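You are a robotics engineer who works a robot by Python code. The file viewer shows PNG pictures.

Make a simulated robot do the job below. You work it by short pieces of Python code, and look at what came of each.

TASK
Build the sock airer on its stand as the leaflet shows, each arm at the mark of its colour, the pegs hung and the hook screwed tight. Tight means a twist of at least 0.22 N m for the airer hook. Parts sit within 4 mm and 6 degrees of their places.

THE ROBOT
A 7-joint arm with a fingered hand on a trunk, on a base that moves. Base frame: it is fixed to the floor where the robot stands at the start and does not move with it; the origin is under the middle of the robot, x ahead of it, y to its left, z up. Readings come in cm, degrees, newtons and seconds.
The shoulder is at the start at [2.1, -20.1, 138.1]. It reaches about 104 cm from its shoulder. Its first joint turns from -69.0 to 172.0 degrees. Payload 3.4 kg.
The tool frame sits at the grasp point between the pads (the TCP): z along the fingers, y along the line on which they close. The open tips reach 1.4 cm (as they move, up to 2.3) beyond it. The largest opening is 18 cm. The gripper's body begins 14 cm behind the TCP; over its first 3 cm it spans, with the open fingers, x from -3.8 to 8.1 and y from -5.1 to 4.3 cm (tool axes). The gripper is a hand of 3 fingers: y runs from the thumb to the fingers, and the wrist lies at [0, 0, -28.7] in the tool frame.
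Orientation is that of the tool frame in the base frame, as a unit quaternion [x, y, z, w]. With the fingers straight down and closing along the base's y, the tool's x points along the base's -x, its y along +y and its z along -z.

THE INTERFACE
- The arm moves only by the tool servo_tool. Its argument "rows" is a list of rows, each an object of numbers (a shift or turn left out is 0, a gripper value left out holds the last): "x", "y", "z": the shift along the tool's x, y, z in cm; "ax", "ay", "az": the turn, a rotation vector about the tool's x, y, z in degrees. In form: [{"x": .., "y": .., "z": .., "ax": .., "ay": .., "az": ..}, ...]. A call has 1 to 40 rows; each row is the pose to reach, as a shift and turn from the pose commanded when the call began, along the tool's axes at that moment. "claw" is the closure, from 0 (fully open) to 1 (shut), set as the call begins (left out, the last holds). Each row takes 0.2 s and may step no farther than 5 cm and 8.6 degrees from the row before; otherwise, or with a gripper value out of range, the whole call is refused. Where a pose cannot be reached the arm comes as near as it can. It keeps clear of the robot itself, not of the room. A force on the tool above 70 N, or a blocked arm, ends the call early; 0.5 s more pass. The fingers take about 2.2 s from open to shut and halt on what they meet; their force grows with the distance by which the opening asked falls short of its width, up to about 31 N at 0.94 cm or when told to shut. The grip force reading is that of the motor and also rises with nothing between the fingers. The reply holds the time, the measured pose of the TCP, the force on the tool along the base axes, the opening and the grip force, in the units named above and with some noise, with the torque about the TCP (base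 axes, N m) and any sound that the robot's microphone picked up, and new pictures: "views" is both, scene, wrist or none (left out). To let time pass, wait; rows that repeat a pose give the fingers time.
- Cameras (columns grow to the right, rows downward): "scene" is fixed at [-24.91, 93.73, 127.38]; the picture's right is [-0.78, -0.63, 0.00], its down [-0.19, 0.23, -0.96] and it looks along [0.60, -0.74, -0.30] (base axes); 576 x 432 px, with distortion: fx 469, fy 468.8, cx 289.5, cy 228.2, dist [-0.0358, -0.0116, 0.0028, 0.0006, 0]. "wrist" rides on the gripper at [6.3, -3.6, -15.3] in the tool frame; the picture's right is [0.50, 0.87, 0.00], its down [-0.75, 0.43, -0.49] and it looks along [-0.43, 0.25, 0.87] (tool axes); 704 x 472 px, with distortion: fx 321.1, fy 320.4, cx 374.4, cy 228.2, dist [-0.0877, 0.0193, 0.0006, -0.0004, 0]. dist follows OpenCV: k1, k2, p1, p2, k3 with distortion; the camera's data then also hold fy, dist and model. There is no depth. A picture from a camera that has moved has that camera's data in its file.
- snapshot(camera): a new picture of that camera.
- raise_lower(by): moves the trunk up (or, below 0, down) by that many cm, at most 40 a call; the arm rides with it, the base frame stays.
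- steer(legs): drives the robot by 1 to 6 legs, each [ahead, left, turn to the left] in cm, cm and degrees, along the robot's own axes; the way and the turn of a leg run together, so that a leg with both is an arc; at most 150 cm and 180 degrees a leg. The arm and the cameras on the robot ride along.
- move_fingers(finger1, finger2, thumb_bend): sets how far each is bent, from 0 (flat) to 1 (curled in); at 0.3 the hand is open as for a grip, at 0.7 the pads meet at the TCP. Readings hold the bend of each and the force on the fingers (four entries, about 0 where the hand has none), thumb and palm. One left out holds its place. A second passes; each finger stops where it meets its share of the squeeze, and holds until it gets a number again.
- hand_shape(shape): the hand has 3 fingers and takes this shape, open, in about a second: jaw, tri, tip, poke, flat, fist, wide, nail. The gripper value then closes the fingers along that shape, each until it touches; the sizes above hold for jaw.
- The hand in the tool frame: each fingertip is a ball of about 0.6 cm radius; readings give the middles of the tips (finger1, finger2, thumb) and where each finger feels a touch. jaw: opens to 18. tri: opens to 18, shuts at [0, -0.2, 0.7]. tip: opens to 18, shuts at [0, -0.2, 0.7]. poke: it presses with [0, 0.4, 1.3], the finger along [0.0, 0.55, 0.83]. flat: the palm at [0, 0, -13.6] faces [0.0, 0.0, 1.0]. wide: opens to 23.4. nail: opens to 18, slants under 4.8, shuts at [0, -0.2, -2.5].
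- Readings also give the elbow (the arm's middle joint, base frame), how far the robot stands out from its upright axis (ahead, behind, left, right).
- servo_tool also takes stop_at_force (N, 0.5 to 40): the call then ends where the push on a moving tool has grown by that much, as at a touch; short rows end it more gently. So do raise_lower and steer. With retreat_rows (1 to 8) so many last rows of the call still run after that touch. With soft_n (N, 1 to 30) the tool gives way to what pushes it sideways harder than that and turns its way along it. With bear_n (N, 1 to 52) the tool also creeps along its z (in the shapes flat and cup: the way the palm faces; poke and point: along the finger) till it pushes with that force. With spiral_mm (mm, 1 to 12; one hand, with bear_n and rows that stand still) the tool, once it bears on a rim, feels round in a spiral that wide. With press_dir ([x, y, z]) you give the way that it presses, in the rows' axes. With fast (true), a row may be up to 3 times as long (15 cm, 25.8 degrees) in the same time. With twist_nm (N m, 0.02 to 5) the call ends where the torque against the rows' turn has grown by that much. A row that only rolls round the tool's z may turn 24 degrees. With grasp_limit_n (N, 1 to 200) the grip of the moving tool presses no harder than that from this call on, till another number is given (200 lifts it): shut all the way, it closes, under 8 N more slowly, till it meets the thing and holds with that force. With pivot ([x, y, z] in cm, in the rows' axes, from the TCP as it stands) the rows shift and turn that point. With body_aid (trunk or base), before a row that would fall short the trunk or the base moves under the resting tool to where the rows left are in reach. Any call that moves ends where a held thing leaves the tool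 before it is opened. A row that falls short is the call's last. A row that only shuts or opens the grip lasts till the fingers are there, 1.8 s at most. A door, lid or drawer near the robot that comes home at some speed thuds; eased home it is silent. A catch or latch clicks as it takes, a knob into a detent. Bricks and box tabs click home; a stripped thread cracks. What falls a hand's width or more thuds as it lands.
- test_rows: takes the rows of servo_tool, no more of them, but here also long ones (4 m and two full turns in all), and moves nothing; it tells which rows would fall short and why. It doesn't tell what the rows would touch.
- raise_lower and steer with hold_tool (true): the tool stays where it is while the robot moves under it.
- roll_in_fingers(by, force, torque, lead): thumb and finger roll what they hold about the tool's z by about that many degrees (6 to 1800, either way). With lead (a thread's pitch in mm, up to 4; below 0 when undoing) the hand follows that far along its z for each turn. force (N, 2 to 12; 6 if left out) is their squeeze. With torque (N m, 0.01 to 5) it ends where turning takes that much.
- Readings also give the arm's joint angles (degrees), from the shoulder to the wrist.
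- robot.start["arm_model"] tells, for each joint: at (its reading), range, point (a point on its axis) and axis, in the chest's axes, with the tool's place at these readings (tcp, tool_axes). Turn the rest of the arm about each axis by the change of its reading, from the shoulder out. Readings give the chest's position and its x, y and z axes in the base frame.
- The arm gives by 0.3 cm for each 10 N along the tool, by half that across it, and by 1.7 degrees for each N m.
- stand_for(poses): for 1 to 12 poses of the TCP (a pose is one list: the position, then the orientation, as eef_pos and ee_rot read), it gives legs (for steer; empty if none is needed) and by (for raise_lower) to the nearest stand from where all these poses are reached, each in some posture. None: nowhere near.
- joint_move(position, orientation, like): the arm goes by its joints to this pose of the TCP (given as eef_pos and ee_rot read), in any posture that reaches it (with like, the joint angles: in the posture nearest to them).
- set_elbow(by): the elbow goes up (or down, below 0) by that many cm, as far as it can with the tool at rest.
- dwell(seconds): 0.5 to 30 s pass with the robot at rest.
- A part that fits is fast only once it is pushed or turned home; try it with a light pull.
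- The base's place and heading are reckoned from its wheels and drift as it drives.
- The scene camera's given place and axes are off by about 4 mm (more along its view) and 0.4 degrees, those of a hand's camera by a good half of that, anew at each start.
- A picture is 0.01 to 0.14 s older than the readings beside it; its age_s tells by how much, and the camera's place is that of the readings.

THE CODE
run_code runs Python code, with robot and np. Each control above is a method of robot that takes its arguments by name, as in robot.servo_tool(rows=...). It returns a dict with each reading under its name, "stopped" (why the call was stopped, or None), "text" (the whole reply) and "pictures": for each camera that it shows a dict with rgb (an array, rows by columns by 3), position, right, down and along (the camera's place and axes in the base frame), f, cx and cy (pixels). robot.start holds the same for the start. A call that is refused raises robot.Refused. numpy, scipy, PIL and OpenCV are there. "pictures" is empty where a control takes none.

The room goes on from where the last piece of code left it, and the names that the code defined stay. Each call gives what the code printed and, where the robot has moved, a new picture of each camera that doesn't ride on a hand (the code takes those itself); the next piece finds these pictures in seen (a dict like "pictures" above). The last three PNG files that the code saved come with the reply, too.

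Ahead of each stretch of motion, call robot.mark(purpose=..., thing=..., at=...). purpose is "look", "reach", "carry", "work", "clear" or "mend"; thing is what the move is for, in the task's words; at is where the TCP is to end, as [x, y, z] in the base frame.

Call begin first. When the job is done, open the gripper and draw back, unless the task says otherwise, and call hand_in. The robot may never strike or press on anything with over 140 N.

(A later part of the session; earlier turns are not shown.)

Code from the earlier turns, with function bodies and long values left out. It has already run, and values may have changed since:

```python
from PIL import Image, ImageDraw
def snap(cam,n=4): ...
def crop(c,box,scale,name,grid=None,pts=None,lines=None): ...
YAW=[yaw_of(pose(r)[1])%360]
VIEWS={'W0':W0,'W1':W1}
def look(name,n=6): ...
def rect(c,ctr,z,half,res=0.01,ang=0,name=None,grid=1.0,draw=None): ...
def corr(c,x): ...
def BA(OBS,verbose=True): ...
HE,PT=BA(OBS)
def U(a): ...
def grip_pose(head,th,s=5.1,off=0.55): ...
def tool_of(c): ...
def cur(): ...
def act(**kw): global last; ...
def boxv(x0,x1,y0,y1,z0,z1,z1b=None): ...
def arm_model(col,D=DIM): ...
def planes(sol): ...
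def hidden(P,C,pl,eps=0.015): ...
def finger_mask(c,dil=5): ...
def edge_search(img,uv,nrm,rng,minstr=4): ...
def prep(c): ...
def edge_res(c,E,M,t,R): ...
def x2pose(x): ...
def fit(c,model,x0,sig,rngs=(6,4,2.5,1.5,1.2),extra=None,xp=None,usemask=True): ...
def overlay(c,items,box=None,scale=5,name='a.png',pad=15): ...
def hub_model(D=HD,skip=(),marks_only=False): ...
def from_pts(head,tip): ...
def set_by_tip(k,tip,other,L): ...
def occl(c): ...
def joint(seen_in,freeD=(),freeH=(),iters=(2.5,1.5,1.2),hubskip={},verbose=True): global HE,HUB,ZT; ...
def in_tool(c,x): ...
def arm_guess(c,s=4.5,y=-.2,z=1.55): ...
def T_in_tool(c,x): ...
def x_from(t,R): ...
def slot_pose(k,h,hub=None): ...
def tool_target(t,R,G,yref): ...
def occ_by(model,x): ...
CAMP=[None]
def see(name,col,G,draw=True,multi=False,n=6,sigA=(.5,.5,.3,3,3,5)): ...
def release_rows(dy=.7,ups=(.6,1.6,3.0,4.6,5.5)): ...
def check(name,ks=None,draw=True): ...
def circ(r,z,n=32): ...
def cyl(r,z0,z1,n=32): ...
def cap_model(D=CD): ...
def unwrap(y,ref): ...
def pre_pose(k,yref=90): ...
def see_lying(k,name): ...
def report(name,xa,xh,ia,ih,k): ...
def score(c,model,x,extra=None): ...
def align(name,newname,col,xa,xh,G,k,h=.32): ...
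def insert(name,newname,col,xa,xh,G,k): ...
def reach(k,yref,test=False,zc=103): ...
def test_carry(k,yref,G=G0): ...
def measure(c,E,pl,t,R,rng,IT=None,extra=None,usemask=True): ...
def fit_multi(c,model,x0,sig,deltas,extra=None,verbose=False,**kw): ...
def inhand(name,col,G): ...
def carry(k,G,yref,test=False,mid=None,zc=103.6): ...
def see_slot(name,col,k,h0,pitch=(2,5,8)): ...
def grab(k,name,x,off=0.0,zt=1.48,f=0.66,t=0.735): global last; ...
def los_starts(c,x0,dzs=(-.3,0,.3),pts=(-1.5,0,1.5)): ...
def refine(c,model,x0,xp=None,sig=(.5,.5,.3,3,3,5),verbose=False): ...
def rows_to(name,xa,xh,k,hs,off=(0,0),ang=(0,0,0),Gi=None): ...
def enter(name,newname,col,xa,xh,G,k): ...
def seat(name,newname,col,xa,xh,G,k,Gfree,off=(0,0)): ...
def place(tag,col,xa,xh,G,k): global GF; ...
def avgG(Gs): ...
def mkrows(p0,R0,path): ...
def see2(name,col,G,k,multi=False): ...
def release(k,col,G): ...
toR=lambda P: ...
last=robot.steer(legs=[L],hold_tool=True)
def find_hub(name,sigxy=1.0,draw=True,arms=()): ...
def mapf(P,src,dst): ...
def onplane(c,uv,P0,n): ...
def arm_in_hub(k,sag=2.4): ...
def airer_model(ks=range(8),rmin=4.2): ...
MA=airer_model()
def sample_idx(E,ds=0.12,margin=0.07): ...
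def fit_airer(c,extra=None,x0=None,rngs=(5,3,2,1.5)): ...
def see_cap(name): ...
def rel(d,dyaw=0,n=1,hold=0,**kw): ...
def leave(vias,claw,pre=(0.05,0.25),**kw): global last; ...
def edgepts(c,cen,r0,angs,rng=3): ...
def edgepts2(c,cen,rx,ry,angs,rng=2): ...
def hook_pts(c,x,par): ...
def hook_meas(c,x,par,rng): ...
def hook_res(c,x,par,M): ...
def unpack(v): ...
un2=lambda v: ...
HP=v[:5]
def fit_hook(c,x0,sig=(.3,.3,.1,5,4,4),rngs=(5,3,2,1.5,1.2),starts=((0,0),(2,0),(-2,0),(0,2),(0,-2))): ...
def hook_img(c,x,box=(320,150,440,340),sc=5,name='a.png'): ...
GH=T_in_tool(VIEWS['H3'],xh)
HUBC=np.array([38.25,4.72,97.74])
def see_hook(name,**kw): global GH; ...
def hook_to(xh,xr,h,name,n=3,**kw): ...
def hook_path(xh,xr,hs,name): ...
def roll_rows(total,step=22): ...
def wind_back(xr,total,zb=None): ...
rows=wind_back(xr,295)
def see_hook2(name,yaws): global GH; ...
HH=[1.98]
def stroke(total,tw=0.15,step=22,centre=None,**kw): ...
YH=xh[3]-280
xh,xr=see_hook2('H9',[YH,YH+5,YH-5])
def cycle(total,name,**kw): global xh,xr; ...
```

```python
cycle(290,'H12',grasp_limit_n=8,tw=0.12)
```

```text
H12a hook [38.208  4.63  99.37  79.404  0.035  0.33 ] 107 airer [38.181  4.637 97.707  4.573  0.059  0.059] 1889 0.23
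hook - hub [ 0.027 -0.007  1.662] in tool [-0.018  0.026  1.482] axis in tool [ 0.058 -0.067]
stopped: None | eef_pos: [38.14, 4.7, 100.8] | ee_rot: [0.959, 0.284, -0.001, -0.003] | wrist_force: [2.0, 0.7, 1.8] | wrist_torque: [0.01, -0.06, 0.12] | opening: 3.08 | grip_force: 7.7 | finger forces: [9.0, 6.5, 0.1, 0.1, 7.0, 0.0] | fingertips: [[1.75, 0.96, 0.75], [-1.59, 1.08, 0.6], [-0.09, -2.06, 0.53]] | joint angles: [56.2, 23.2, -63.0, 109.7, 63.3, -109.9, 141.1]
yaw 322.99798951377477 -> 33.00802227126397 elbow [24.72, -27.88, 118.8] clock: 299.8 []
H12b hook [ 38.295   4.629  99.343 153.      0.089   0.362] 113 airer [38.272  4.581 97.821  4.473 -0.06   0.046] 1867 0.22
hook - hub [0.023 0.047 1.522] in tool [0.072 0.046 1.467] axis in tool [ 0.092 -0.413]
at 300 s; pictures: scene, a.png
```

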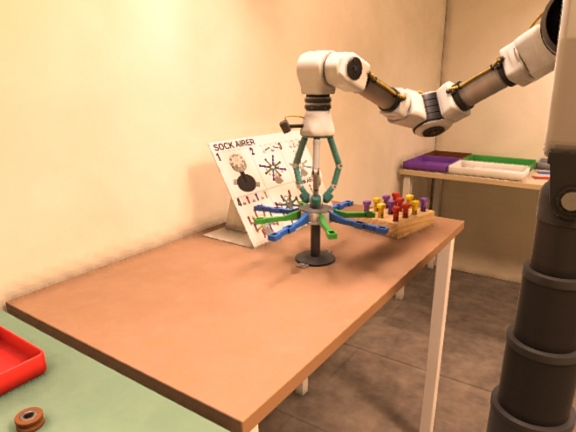

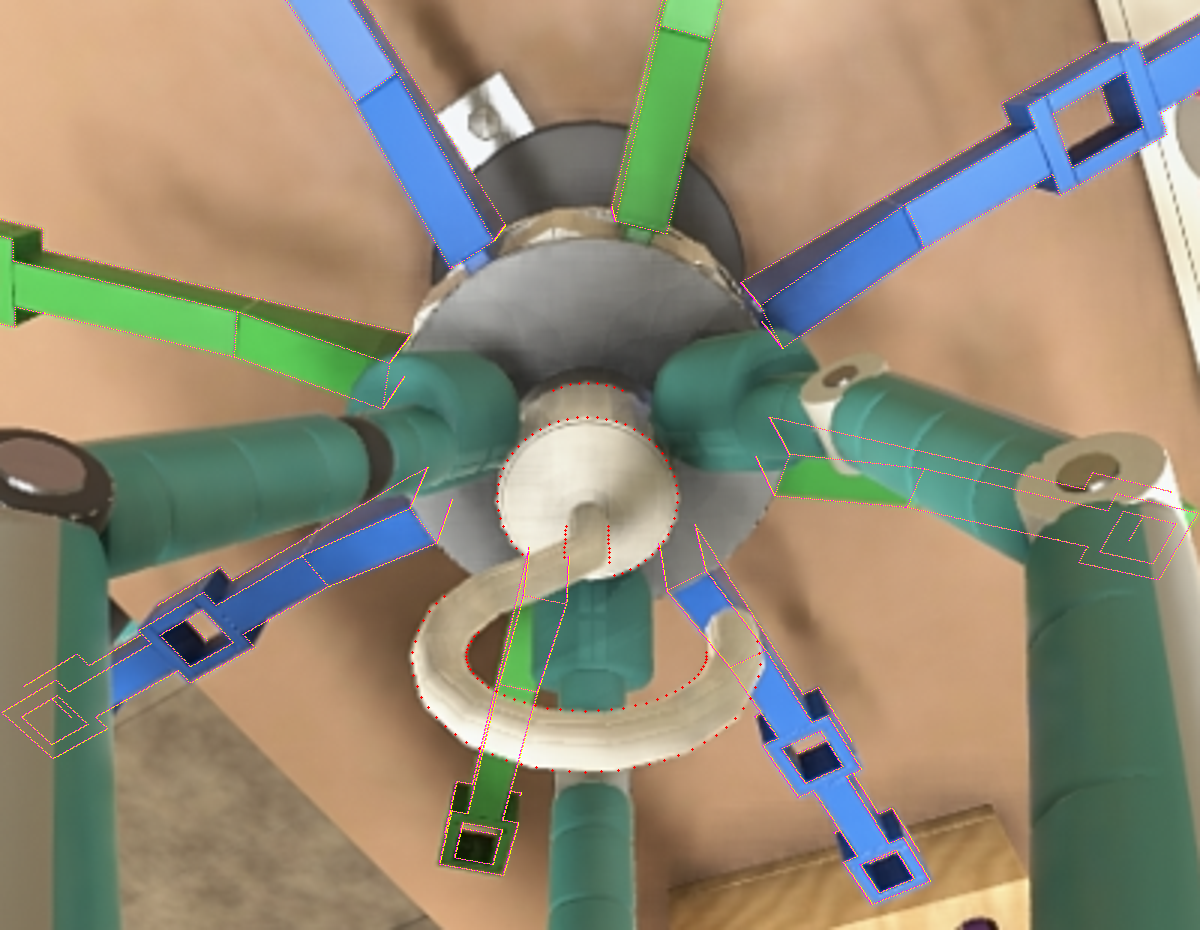

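```python
r=robot.snapshot(camera='scene');print(r.keys())
def torq(n=8):
    T=[robot.snapshot(camera='wrist') for i in range(n)]
    return np.mean([t['wrist_force'] for t in T],0),np.mean([t['wrist_torque'] for t in T],0),np.std([t['wrist_torque'] for t in T],0)
try: print(torq())
except Exception as e: print('no',e)
s=snap('scene',10);crop(s,(285,165,345,230),14,'a.png')
crop(VIEWS['H12b'],(335,140,415,220),11,'b.png')
```

```text
dict_keys(['stopped', 'text', 'taken', 'pictures'])
no 'wrist_force'
at 300 s; pictures: a.png, b.png
```

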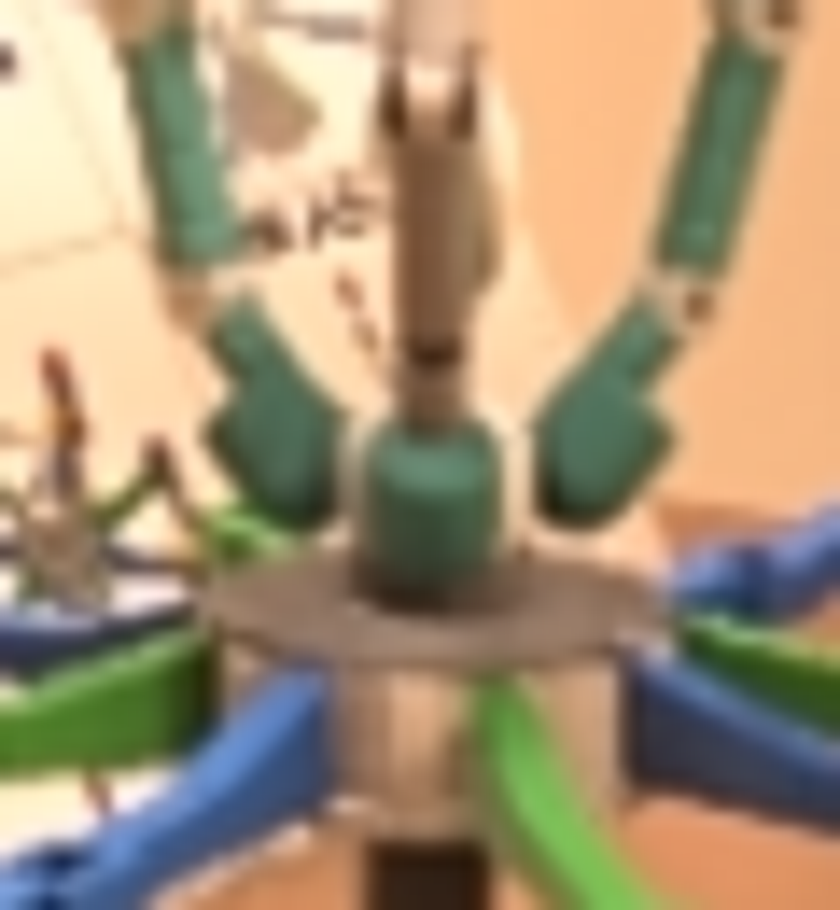

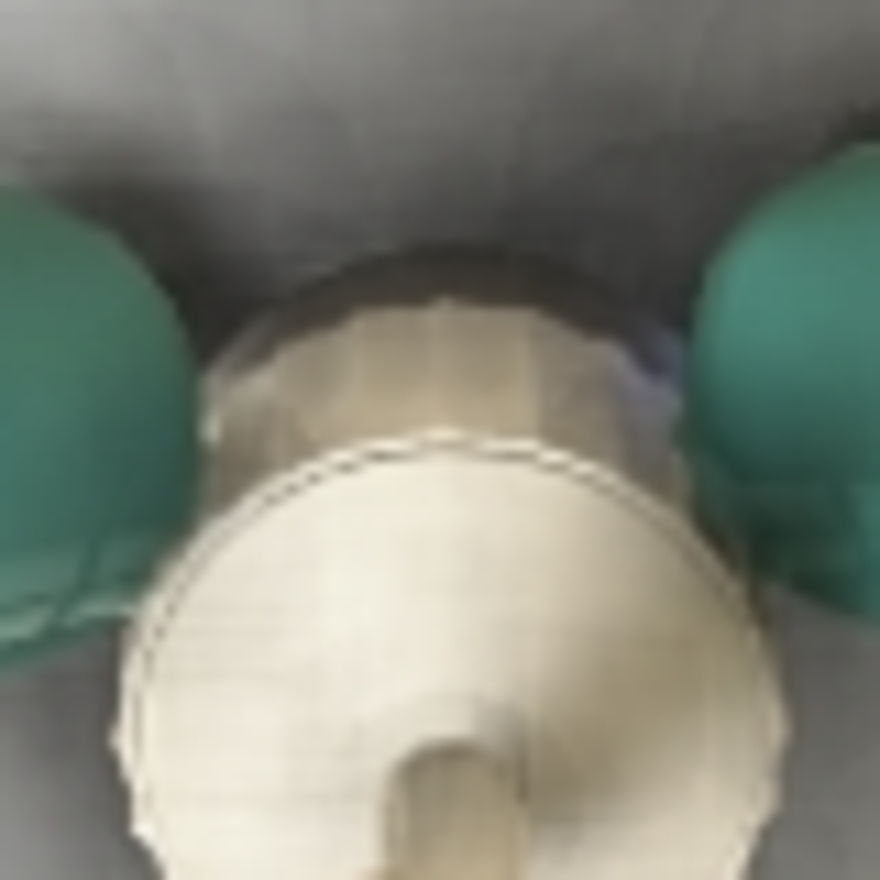

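```python
rows=[dict(az=0)]+[dict(az=3.0*i) for i in range(1,10)]
print(robot.test_rows(rows=rows)['text'].split('\n')[0])
act(rows=rows,claw=1,grasp_limit_n=18,pivot=[0.05,0.05,0],twist_nm=0.2)
print(last['text'])
p,R,y=cur();g=x_from(p+R@GH[0],R@GH[1])[3]
xh,xr=see_hook2('H13',[g,g+5,g+12])
```

```text
every row is in reach
stopped: None | eef_pos: [38.13, 4.73, 100.76] | ee_rot: [0.998, 0.057, -0.001, -0.001] | wrist_force: [1.6, -0.1, 0.9] | wrist_torque: [-0.03, -0.01, 0.27] | opening: 3.0 | grip_force: 18.0 | finger forces: [17.0, 14.2, 0.0, 0.0, 15.7, 0.0] | fingertips: [[1.76, 0.96, 0.7], [-1.43, 1.13, 0.57], [0.0, -1.91, 0.63]] | joint angles: [59.2, 24.4, -66.6, 109.8, 65.7, -107.3, 169.1]
clock: 302.6
eef_pos: [38.13, 4.73, 100.76]
ee_rot: [0.998, 0.057, -0.001, -0.001]
wrist_force: [1.6, -0.1, 0.9]
wrist_torque: [-0.03, -0.01, 0.27]
opening: 3.0
grip_force: 18.0
shape: jaw
bend: [0.64, 0.65, 0.63]
finger forces: [17.0, 14.2, 0.0, 0.0, 15.7, 0.0]
fingertips: [[1.76, 0.96, 0.7], [-1.43, 1.13, 0.57], [0.0, -1.91, 0.63]]
touch: [[1.49, 0.65, 0.65], [-1.2, 0.93, 0.59], [0.03, -1.46, 0.55]]
joint angles: [59.2, 24.4, -66.6, 109.8, 65.7, -107.3, 169.1]
elbow: [25.77, -28.31, 120.62]
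joints allow a turn about the tool's z of: [0.0, -340.0]
trunk travel left (down, up): [-48.4, 5.8]
robot x, y, heading: [-13.62, -1.45, 9.8]
stands out: [60.6, 28.7, 25.7, 41.2]
chest position: [-12.88, -1.74, 137.96]
chest axes: [[0.9851, 0.1719, -0.0051], [-0.1719, 0.9851, 0.0032], [0.0056, -0.0023, 1.0]]
H13 hook [ 38.288   4.654  99.259 136.781   0.08    0.148] 114 airer [38.273  4.622 97.737  4.422 -0.129  0.232] 1803 0.27
hook - hub [0.015 0.032 1.523] in tool [0.081 0.048 1.441] axis in tool [ 0.042 -0.185]
at 303 s; pictures: scene, a.png
```

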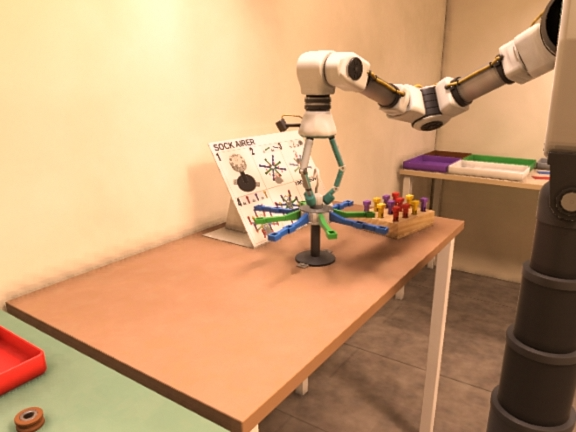

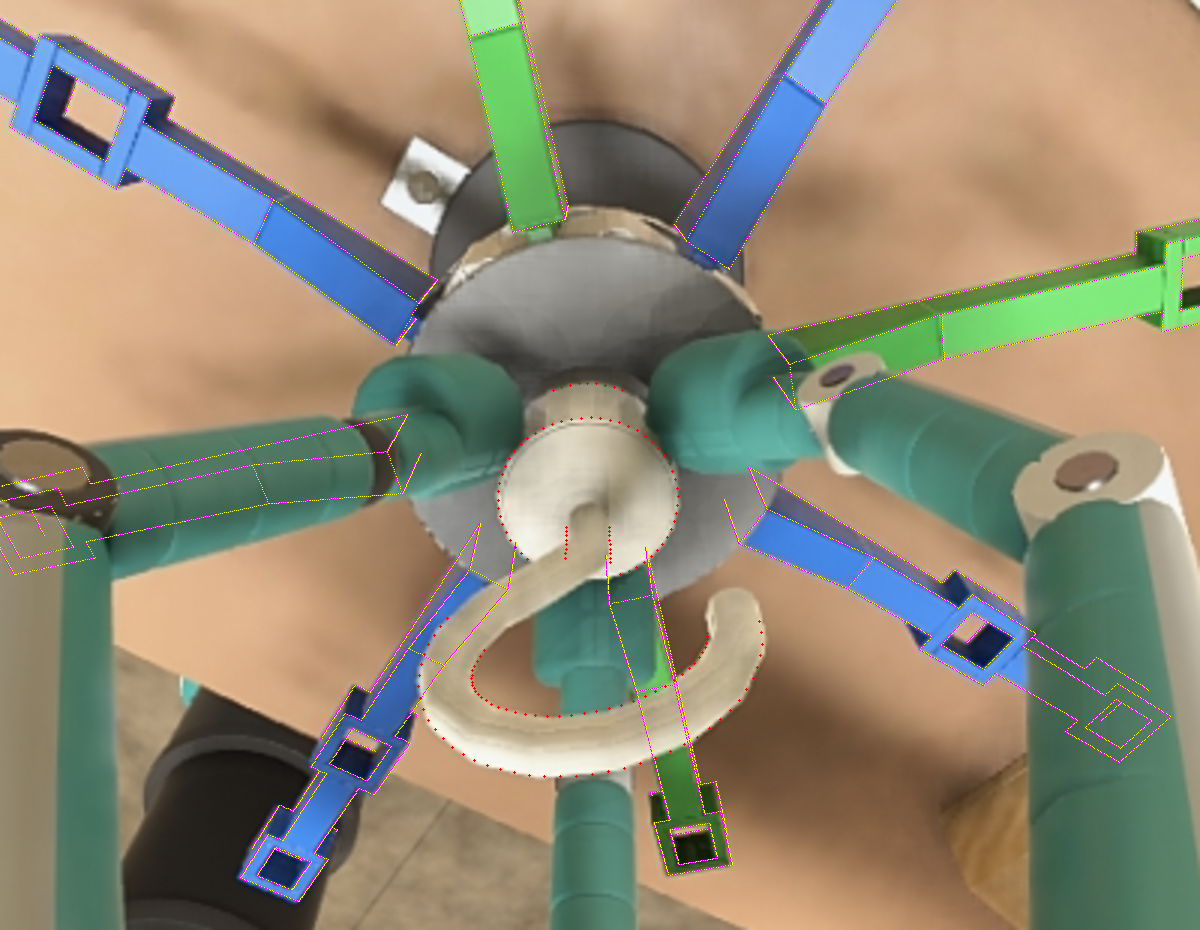

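```python
r=robot.dwell(seconds=0.5);print(r['wrist_torque'],r['wrist_force'])
p,R,y=cur()
act(rows=wind_back(xr,80,zb=xh[2]+1.55),claw=0.77);YAW[0]+=80
T0=last['wrist_torque'][2]
xh,xr=see_hook2('H14',[xh[3],xh[3]+4])
```

```text
[-0.02, 0.0, 0.28] [1.6, 0.2, 1.0]
stopped: None | eef_pos: [38.2, 4.63, 100.72] | ee_rot: [0.73, 0.683, -0.002, -0.001] | wrist_force: [-0.9, 0.0, 0.4] | wrist_torque: [0.01, 0.0, 0.0] | opening: 4.16 | grip_force: 0.0 | finger forces: [0.0, 0.0, 0.1, 0.1, 0.0, 0.1] | fingertips: [[2.39, 1.33, 0.77], [-2.28, 1.42, 0.7], [0.03, -2.64, 0.68]] | joint angles: [68.7, 27.8, -77.7, 110.3, 72.9, -98.3, 92.9]
H14 hook [ 38.286   4.663  99.371 137.854   0.137   0.257] 82 airer [38.295  4.619 97.823  4.511 -0.069  0.025] 1808 0.22
hook - hub [-0.009  0.045  1.548] in tool [0.075 0.148 1.451] axis in tool [ 0.158 -0.133]
at 306 s; pictures: scene, a.png
```

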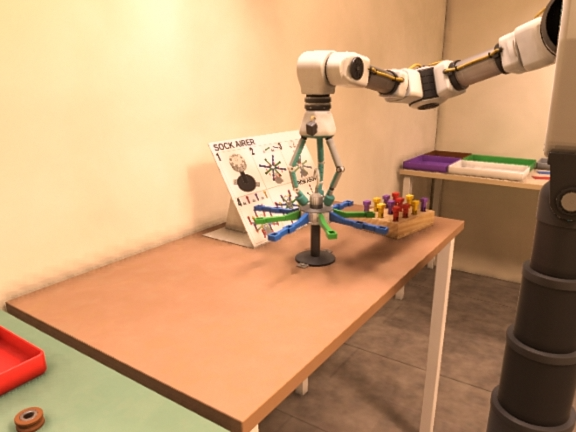

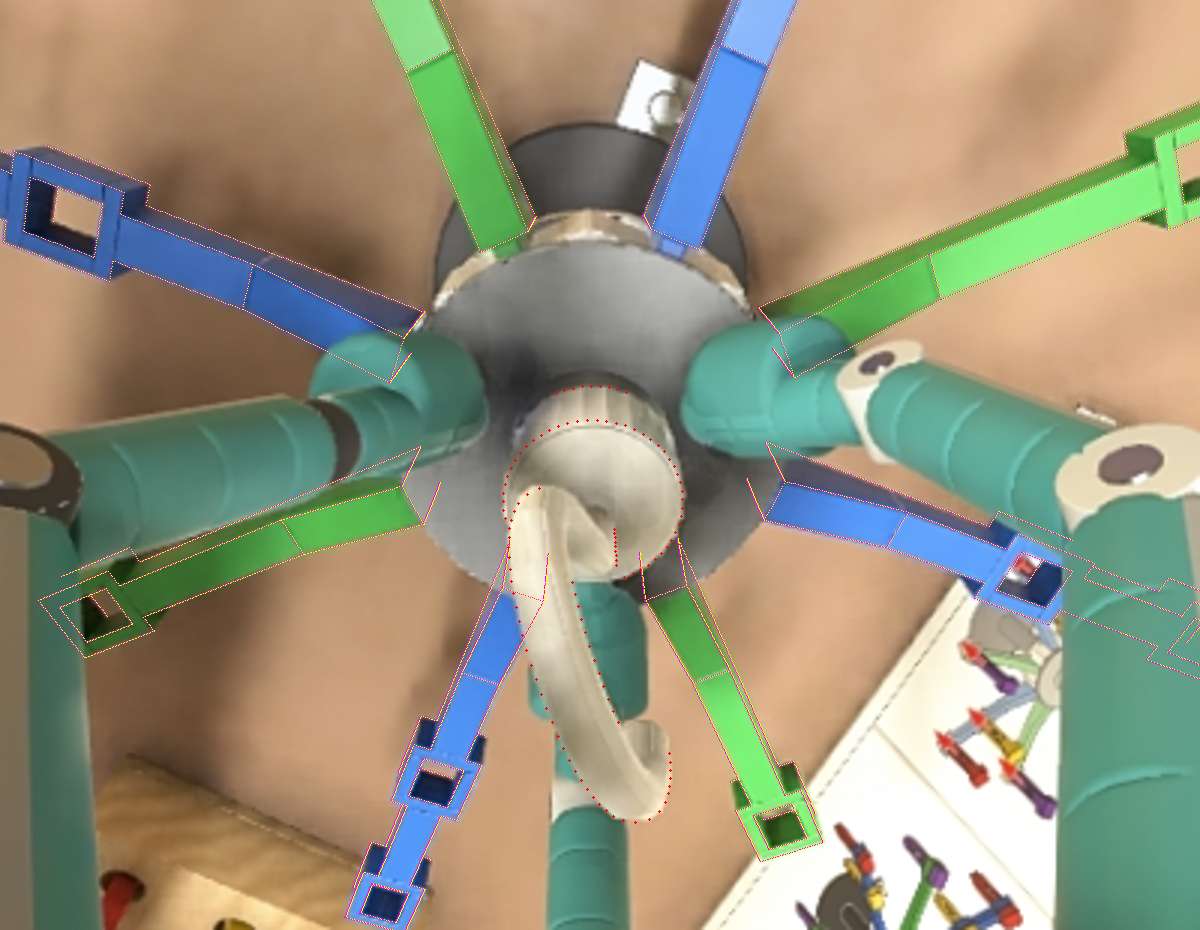

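```python
act(rows=[dict(az=0)],claw=1,grasp_limit_n=22)
rows=[dict(az=2.5*i) for i in range(1,13)]
act(rows=rows,pivot=[0.05,0.12,0],twist_nm=0.33)
print([l for l in last['text'].split('\n') if not l.startswith(('eef','ee_','chest','joint','finger','robot','stands'))])
p,R,y=cur();print(y)
xh,xr=see_hook2('H15',[xh[3],xh[3]-6,xh[3]-12])
```

```text
stopped: None | eef_pos: [38.11, 4.72, 100.8] | ee_rot: [0.731, 0.683, -0.003, 0.0] | wrist_force: [-0.2, -0.8, -0.1] | wrist_torque: [-0.02, -0.01, 0.05] | opening: 2.73 | grip_force: 16.5 | finger forces: [14.2, 15.1, 0.1, 0.0, 14.9, 0.0] | fingertips: [[1.76, 1.08, 0.62], [-1.58, 0.95, 0.74], [0.03, -1.61, 0.64]] | joint angles: [68.6, 27.8, -77.7, 110.3, 72.9, -98.4, 93.0]
stopped: stopped in row 7: the torque grew by the amount asked; the commanded pose is now the measured one | eef_pos: [37.93, 4.65, 100.56] | ee_rot: [0.812, 0.584, -0.002, -0.002] | wrist_force: [-2.5, -1.9, 0.5] | wrist_torque: [0.01, -0.07, 0.34] | opening: 2.78 | grip_force: 21.8 | finger forces: [24.8, 19.5, 0.0, 0.1, 22.6, 0.0] | fingertips: [[1.91, 0.86, 0.64], [-1.67, 0.92, 0.72], [0.03, -1.61, 0.64]] | joint angles: [67.2, 27.6, -76.1, 110.3, 71.9, -99.5, 107.2]
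['clock: 309.4', 'wrist_force: [-2.5, -1.9, 0.5]', 'wrist_torque: [0.01, -0.07, 0.34]', 'opening: 2.78', 'grip_force: 21.8', 'shape: jaw', 'bend: [0.64, 0.65, 0.64]', 'touch: [[1.59, 0.83, 0.71], [-1.25, 0.9, 0.7], [0.06, -1.42, 0.61]]', 'elbow: [27.18, -30.06, 124.73]', 'trunk travel left (down, up): [-48.5, 5.8]', 'stopped in row 7: the torque grew by the amount asked; the commanded pose is now the measured one']
71.60616634445606
H15 hook [ 38.321   4.699  99.183 132.633  -0.077   0.177] 88 airer [38.296  4.676 97.713  4.573 -0.025  0.175] 2048 0.2
hook - hub [0.024 0.023 1.47 ] in tool [0.169 0.237 1.434] axis in tool [ 0.051 -0.151]
at 309 s; pictures: scene, a.png
```

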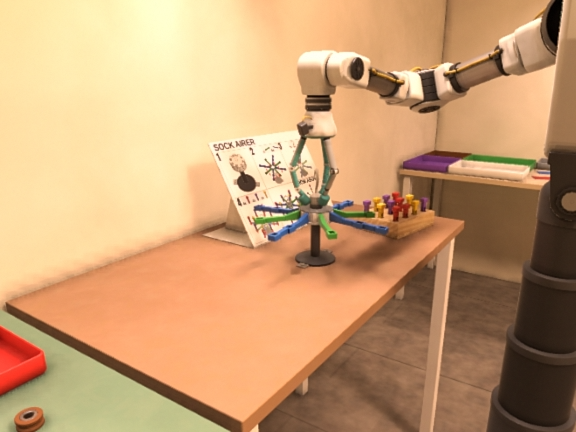

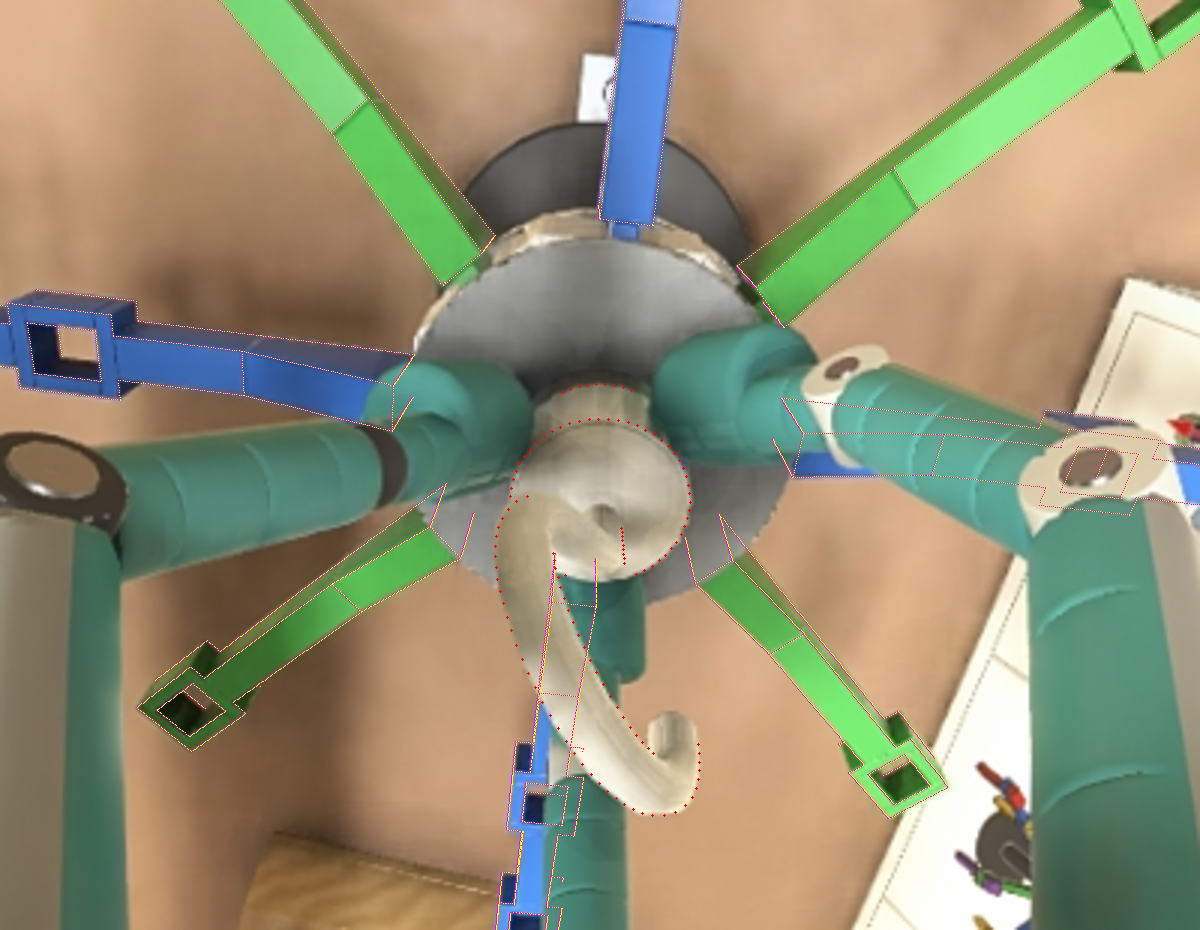

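```python
print({k:(np.round(v['position'],0).tolist()) for k,v in VIEWS.items()})
c=VIEWS['C1']
crop(c,(470,130,680,290),6,'a.png')
crop(c,(90,215,320,380),6,'b.png')
```

```text
{'W0': [31.0, -55.0, 132.0], 'W1': [28.0, -15.0, 133.0], 'W2': [34.0, 4.0, 122.0], 'W3': [25.0, 56.0, 110.0], 'W4': [26.0, 54.0, 104.0], 'W5': [26.0, 54.0, 102.0], 'W6': [26.0, 54.0, 102.0], 'W7': [26.0, 55.0, 102.0], 'W8': [26.0, 55.0, 102.0], 'I1': [33.0, 2.0, 115.0], 'I2': [33.0, 3.0, 114.0], 'I3': [32.0, 3.0, 113.0], 'I4': [32.0, 3.0, 111.0], 'C1': [33.0, 3.0, 117.0], 'K1': [25.0, 5.0, 105.0], 'K2': [24.0, 4.0, 102.0], 'K3': [21.0, 29.0, 102.0], 'P2': [15.0, 58.0, 105.0], 'P2b': [14.0, 58.0, 102.0], 'P2c': [14.0, 58.0, 102.0], 'P2d': [14.0, 58.0, 102.0], 'J2a': [36.0, 9.0, 116.0], 'J2b': [37.0, 9.0, 114.0], 'J2c': [37.0, 9.0, 114.0], 'J2d': [37.0, 9.0, 112.0], 'C2': [37.0, 8.0, 116.0], 'P3': [43.0, 34.0, 105.0], 'P3b': [43.0, 35.0, 102.0], 'P3c': [43.0, 35.0, 102.0], 'P3d': [43.0, 35.0, 105.0], 'P3e': [43.0, 35.0, 105.0], 'J3a': [36.0, 4.0, 116.0], 'J3b': [36.0, 4.0, 116.0], 'J3c': [36.0, 4.0, 115.0], 'J3d': [36.0, 4.0, 114.0], 'J3e': [36.0, 6.0, 113.0], 'J3f': [36.0, 6.0, 113.0], 'C3': [36.0, 6.0, 117.0], 'C3b': [41.0, 8.0, 117.0], 'C3c': [37.0, 10.0, 119.0], 'P4': [35.0, 50.0, 105.0], 'P4b': [34.0, 50.0, 102.0], 'P4c': [34.0, 50.0, 102.0], 'J4a': [42.0, 3.0, 116.0], 'J4b': [42.0, 5.0, 115.0], 'J4c': [42.0, 5.0, 115.0], 'J4d': [42.0, 4.0, 114.0], 'J4e': [42.0, 5.0, 113.0], 'C4': [41.0, 5.0, 117.0], 'P5': [38.0, 53.0, 105.0], 'P5b': [37.0, 53.0, 102.0], 'P5c': [37.0, 53.0, 102.0], 'J5a': [42.0, 6.0, 116.0], 'J5b': [40.0, 6.0, 115.0], 'J5c': [40.0, 6.0, 115.0], 'J5d': [40.0, 6.0, 114.0], 'J5e': [40.0, 6.0, 113.0], 'C5': [40.0, 6.0, 117.0], 'P6': [19.0, 51.0, 105.0], 'P6b': [19.0, 51.0, 102.0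], 'P6c': [19.0, 51.0, 102.0], 'J6a': [39.0, 8.0, 116.0], 'J6b': [38.0, 7.0, 115.0], 'J6c': [38.0, 7.0, 115.0], 'J6d': [38.0, 7.0, 114.0], 'J6e': [38.0, 7.0, 112.0], 'C6': [37.0, 7.0, 117.0], 'N1': [46.0, 32.0, 117.0], 'P7': [51.0, 44.0, 105.0], 'P7b': [51.0, 43.0, 102.0], 'P7c': [51.0, 43.0, 102.0], 'J7a': [40.0, 1.0, 116.0], 'J7b': [40.0, 3.0, 115.0], 'J7c': [40.0, 3.0, 115.0], 'J7d': [40.0, 3.0, 114.0], 'J7e': [40.0, 3.0, 112.0], 'C7': [40.0, 3.0, 117.0], 'P8': [65.0, 55.0, 105.0], 'P8b': [65.0, 55.0, 102.0], 'P8c': [65.0, 55.0, 102.0], 'J8a': [37.0, 1.0, 115.0], 'J8b': [38.0, 2.0, 115.0], 'J8c': [38.0, 2.0, 115.0], 'J8d': [38.0, 2.0, 114.0], 'J8e': [38.0, 2.0, 112.0], 'C8': [36.0, 4.0, 121.0], 'N2': [36.0, 4.0, 121.0], 'K4': [17.0, 24.0, 105.0], 'K5': [17.0, 24.0, 102.0], 'K6': [31.0, 6.0, 119.0], 'K7': [31.0, 6.0, 119.0], 'K8': [31.0, 6.0, 119.0], 'K9': [31.0, 7.0, 118.0], 'K10': [31.0, 6.0, 117.0], 'K11': [31.0, 6.0, 115.0], 'H1': [49.0, -48.0, 113.0], 'H2': [52.0, -50.0, 104.0], 'H3': [52.0, -50.0, 102.0], 'H4': [46.0, 6.0, 119.0], 'H5': [46.0, 6.0, 118.0], 'H6': [46.0, 6.0, 117.0], 'H7': [43.0, 10.0, 117.0], 'H8': [45.0, 3.0, 117.0], 'H9': [42.0, 11.0, 117.0], 'H10a': [46.0, 4.0, 116.0], 'H10b': [42.0, 11.0, 116.0], 'H11a': [46.0, 4.0, 116.0], 'H11b': [42.0, 11.0, 116.0], 'H12a': [46.0, 4.0, 116.0], 'H12b': [42.0, 11.0, 116.0], 'H13': [44.0, 9.0, 116.0], 'H14': [35.0, 11.0, 116.0], 'H15': [37.0, 12.0, 116.0]}
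at 309 s; pictures: a.png, b.png
```

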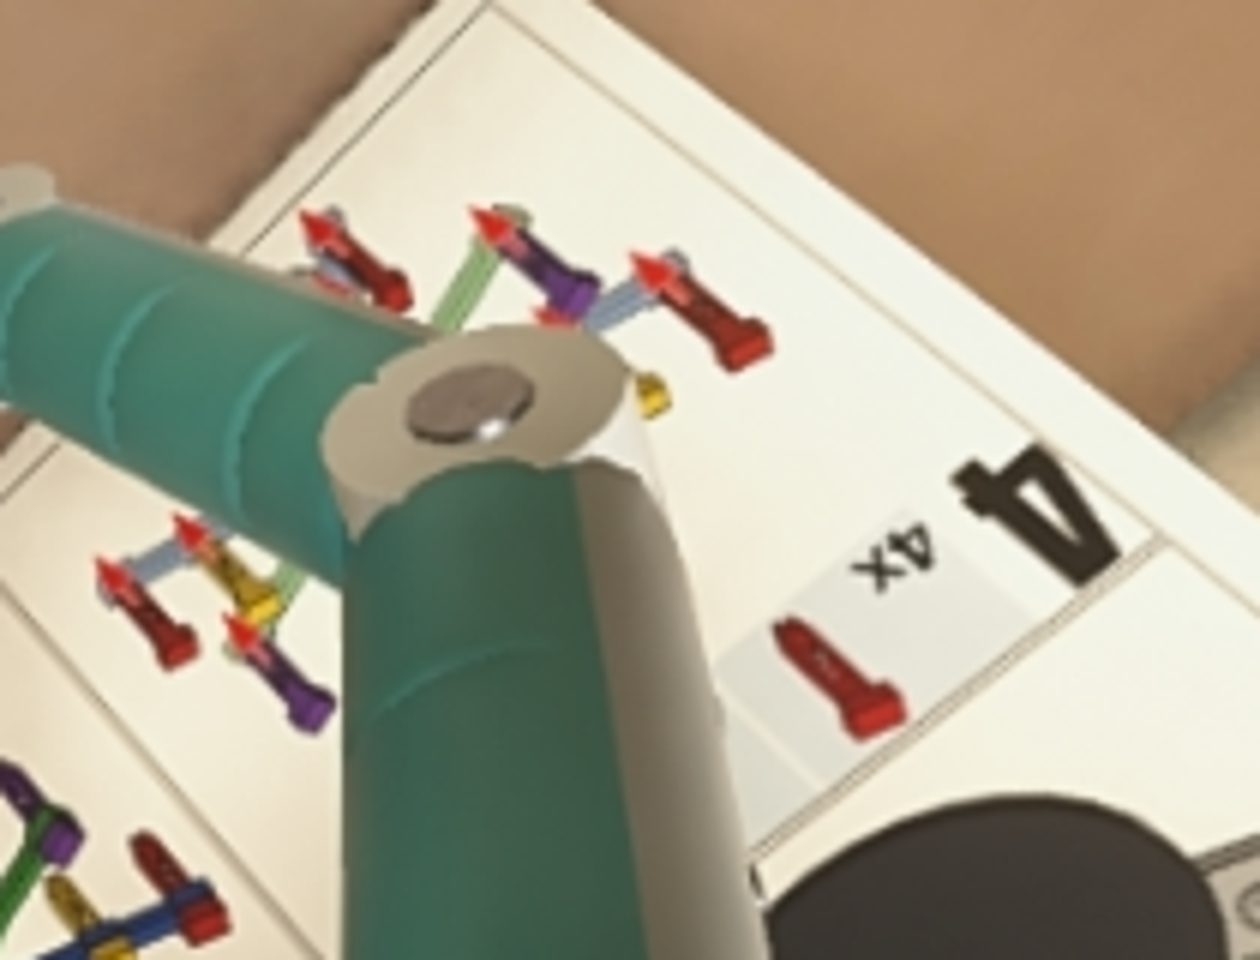

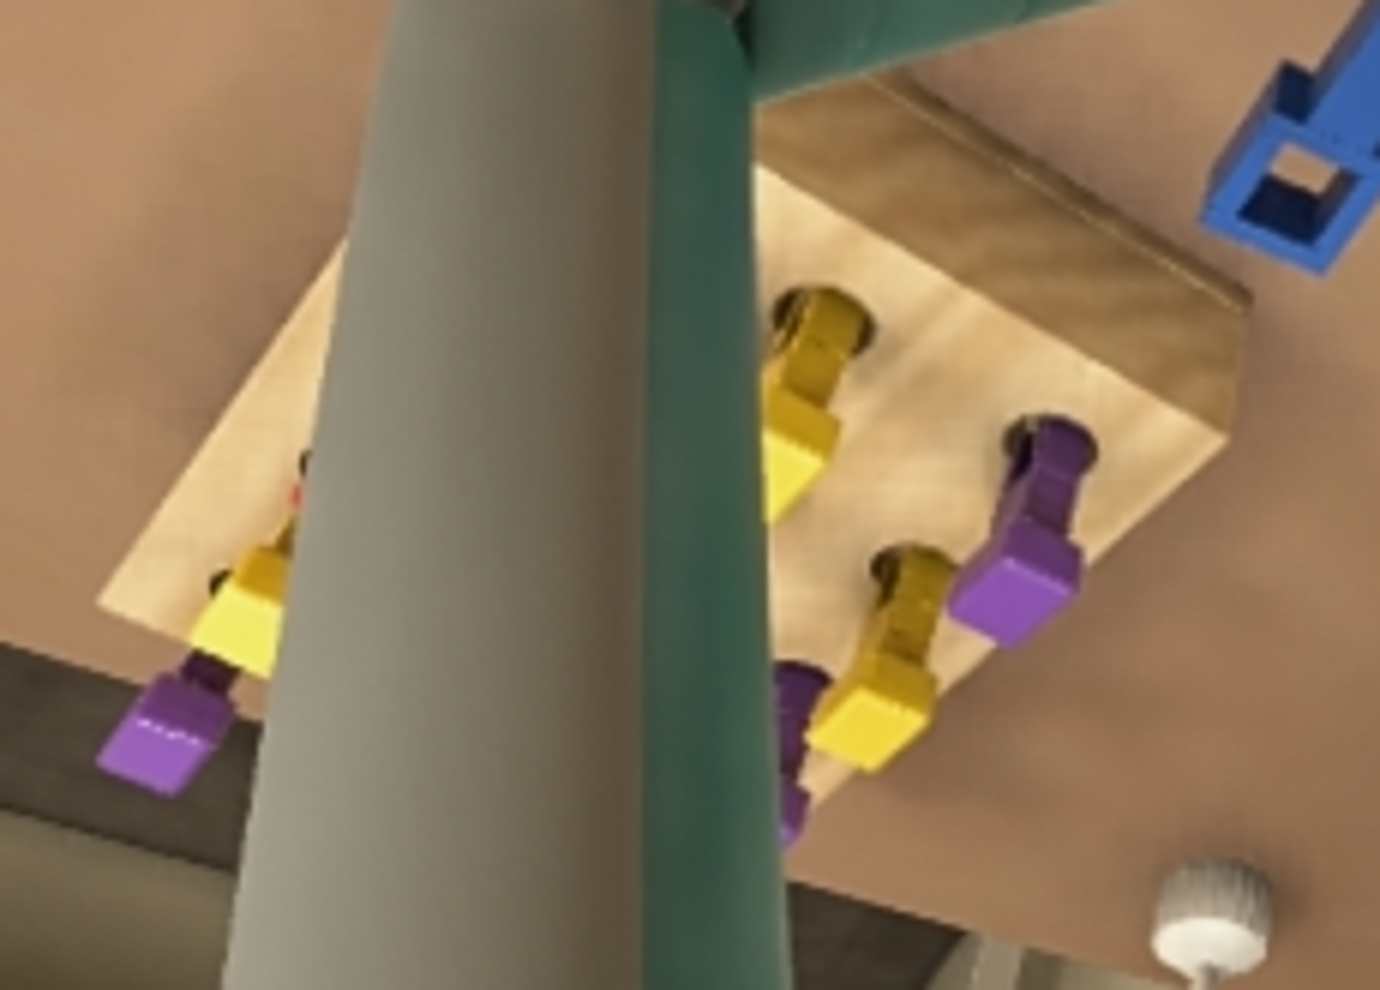

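```python
Image.fromarray(np.vstack([np.hstack([VIEWS[a]['rgb'] for a in r]) for r in (('H2','H15'),('H14','H13'),('H7','H12b'))])).save('a.png')
```

```text
at 309 s; pictures: a.png
```

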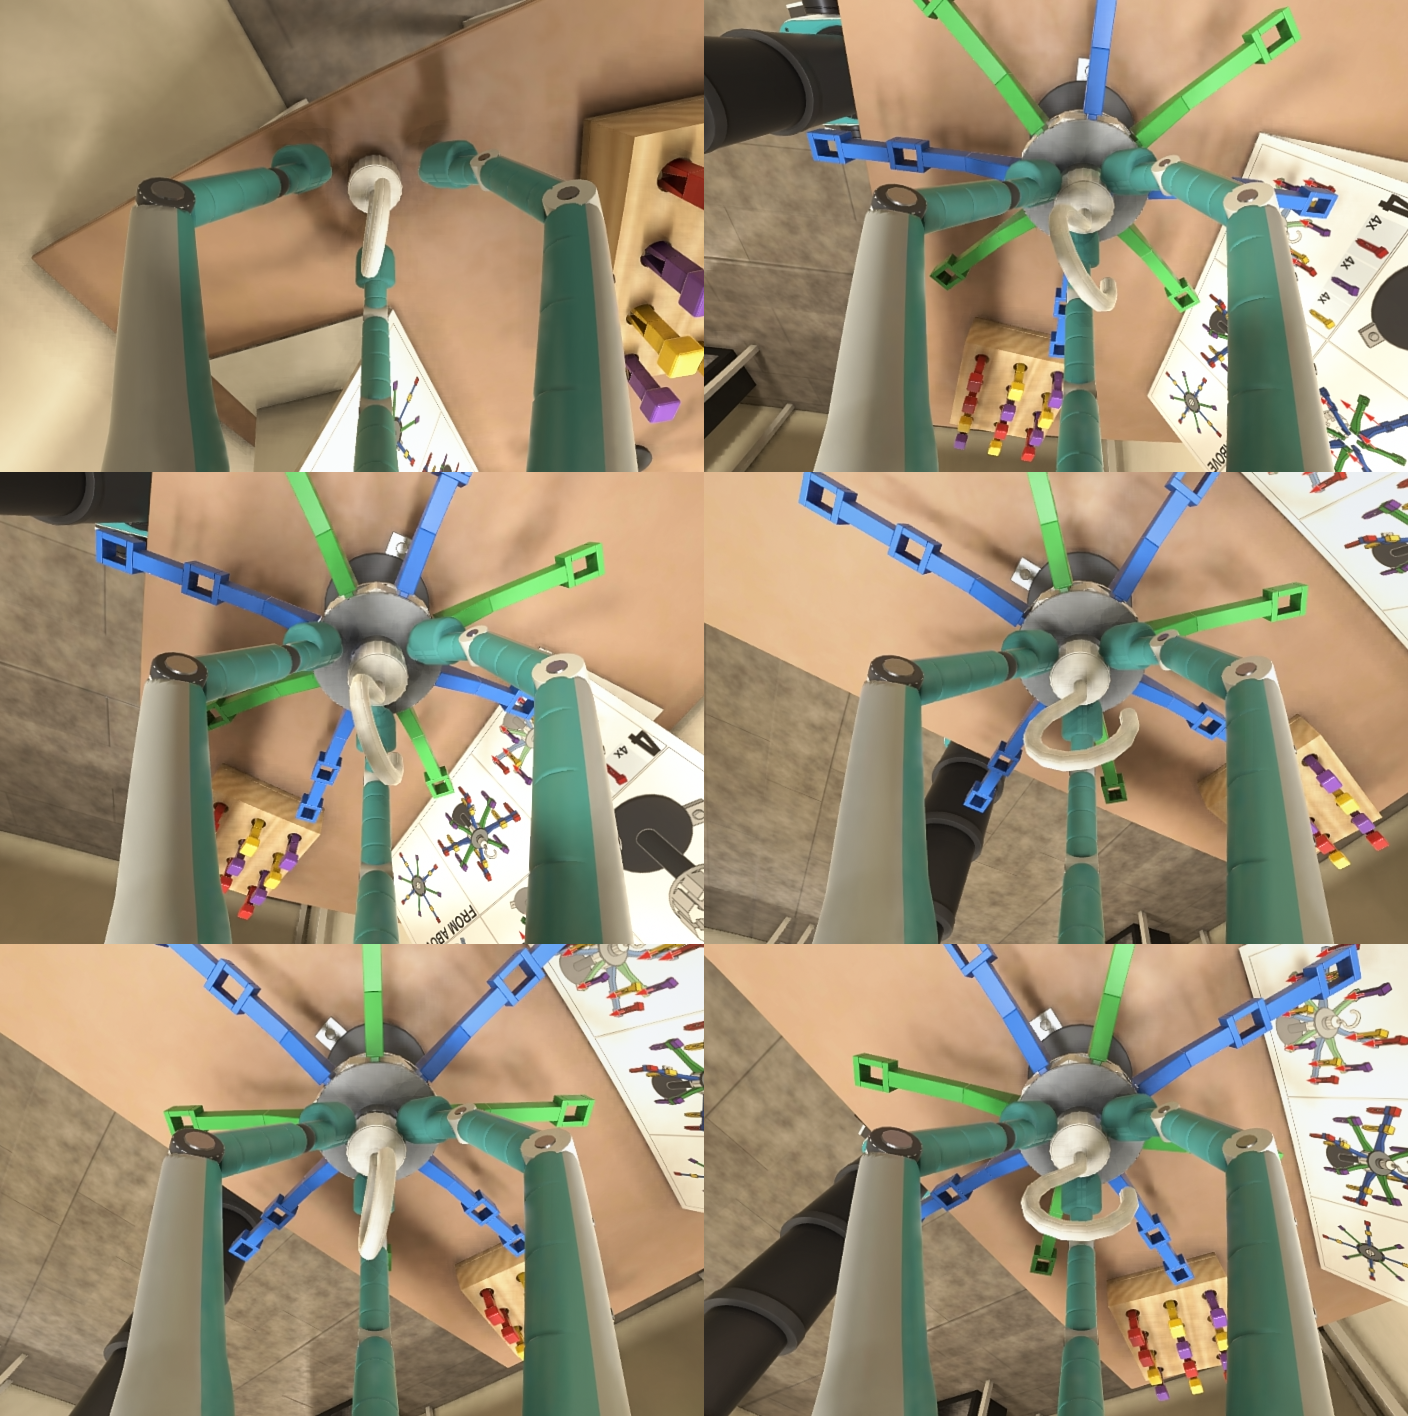

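```python
crop(VIEWS['H2'],(600,230,704,430),7,'a.png',grid=10)
c=prep(corr(look('H15',12),HE))
crop(c,(590,215,704,345),8,'b.png')
crop(c,(235,335,375,465),8,'c.png',grid=10)
```

```text
at 309 s; pictures: a.png, b.png, c.png
```

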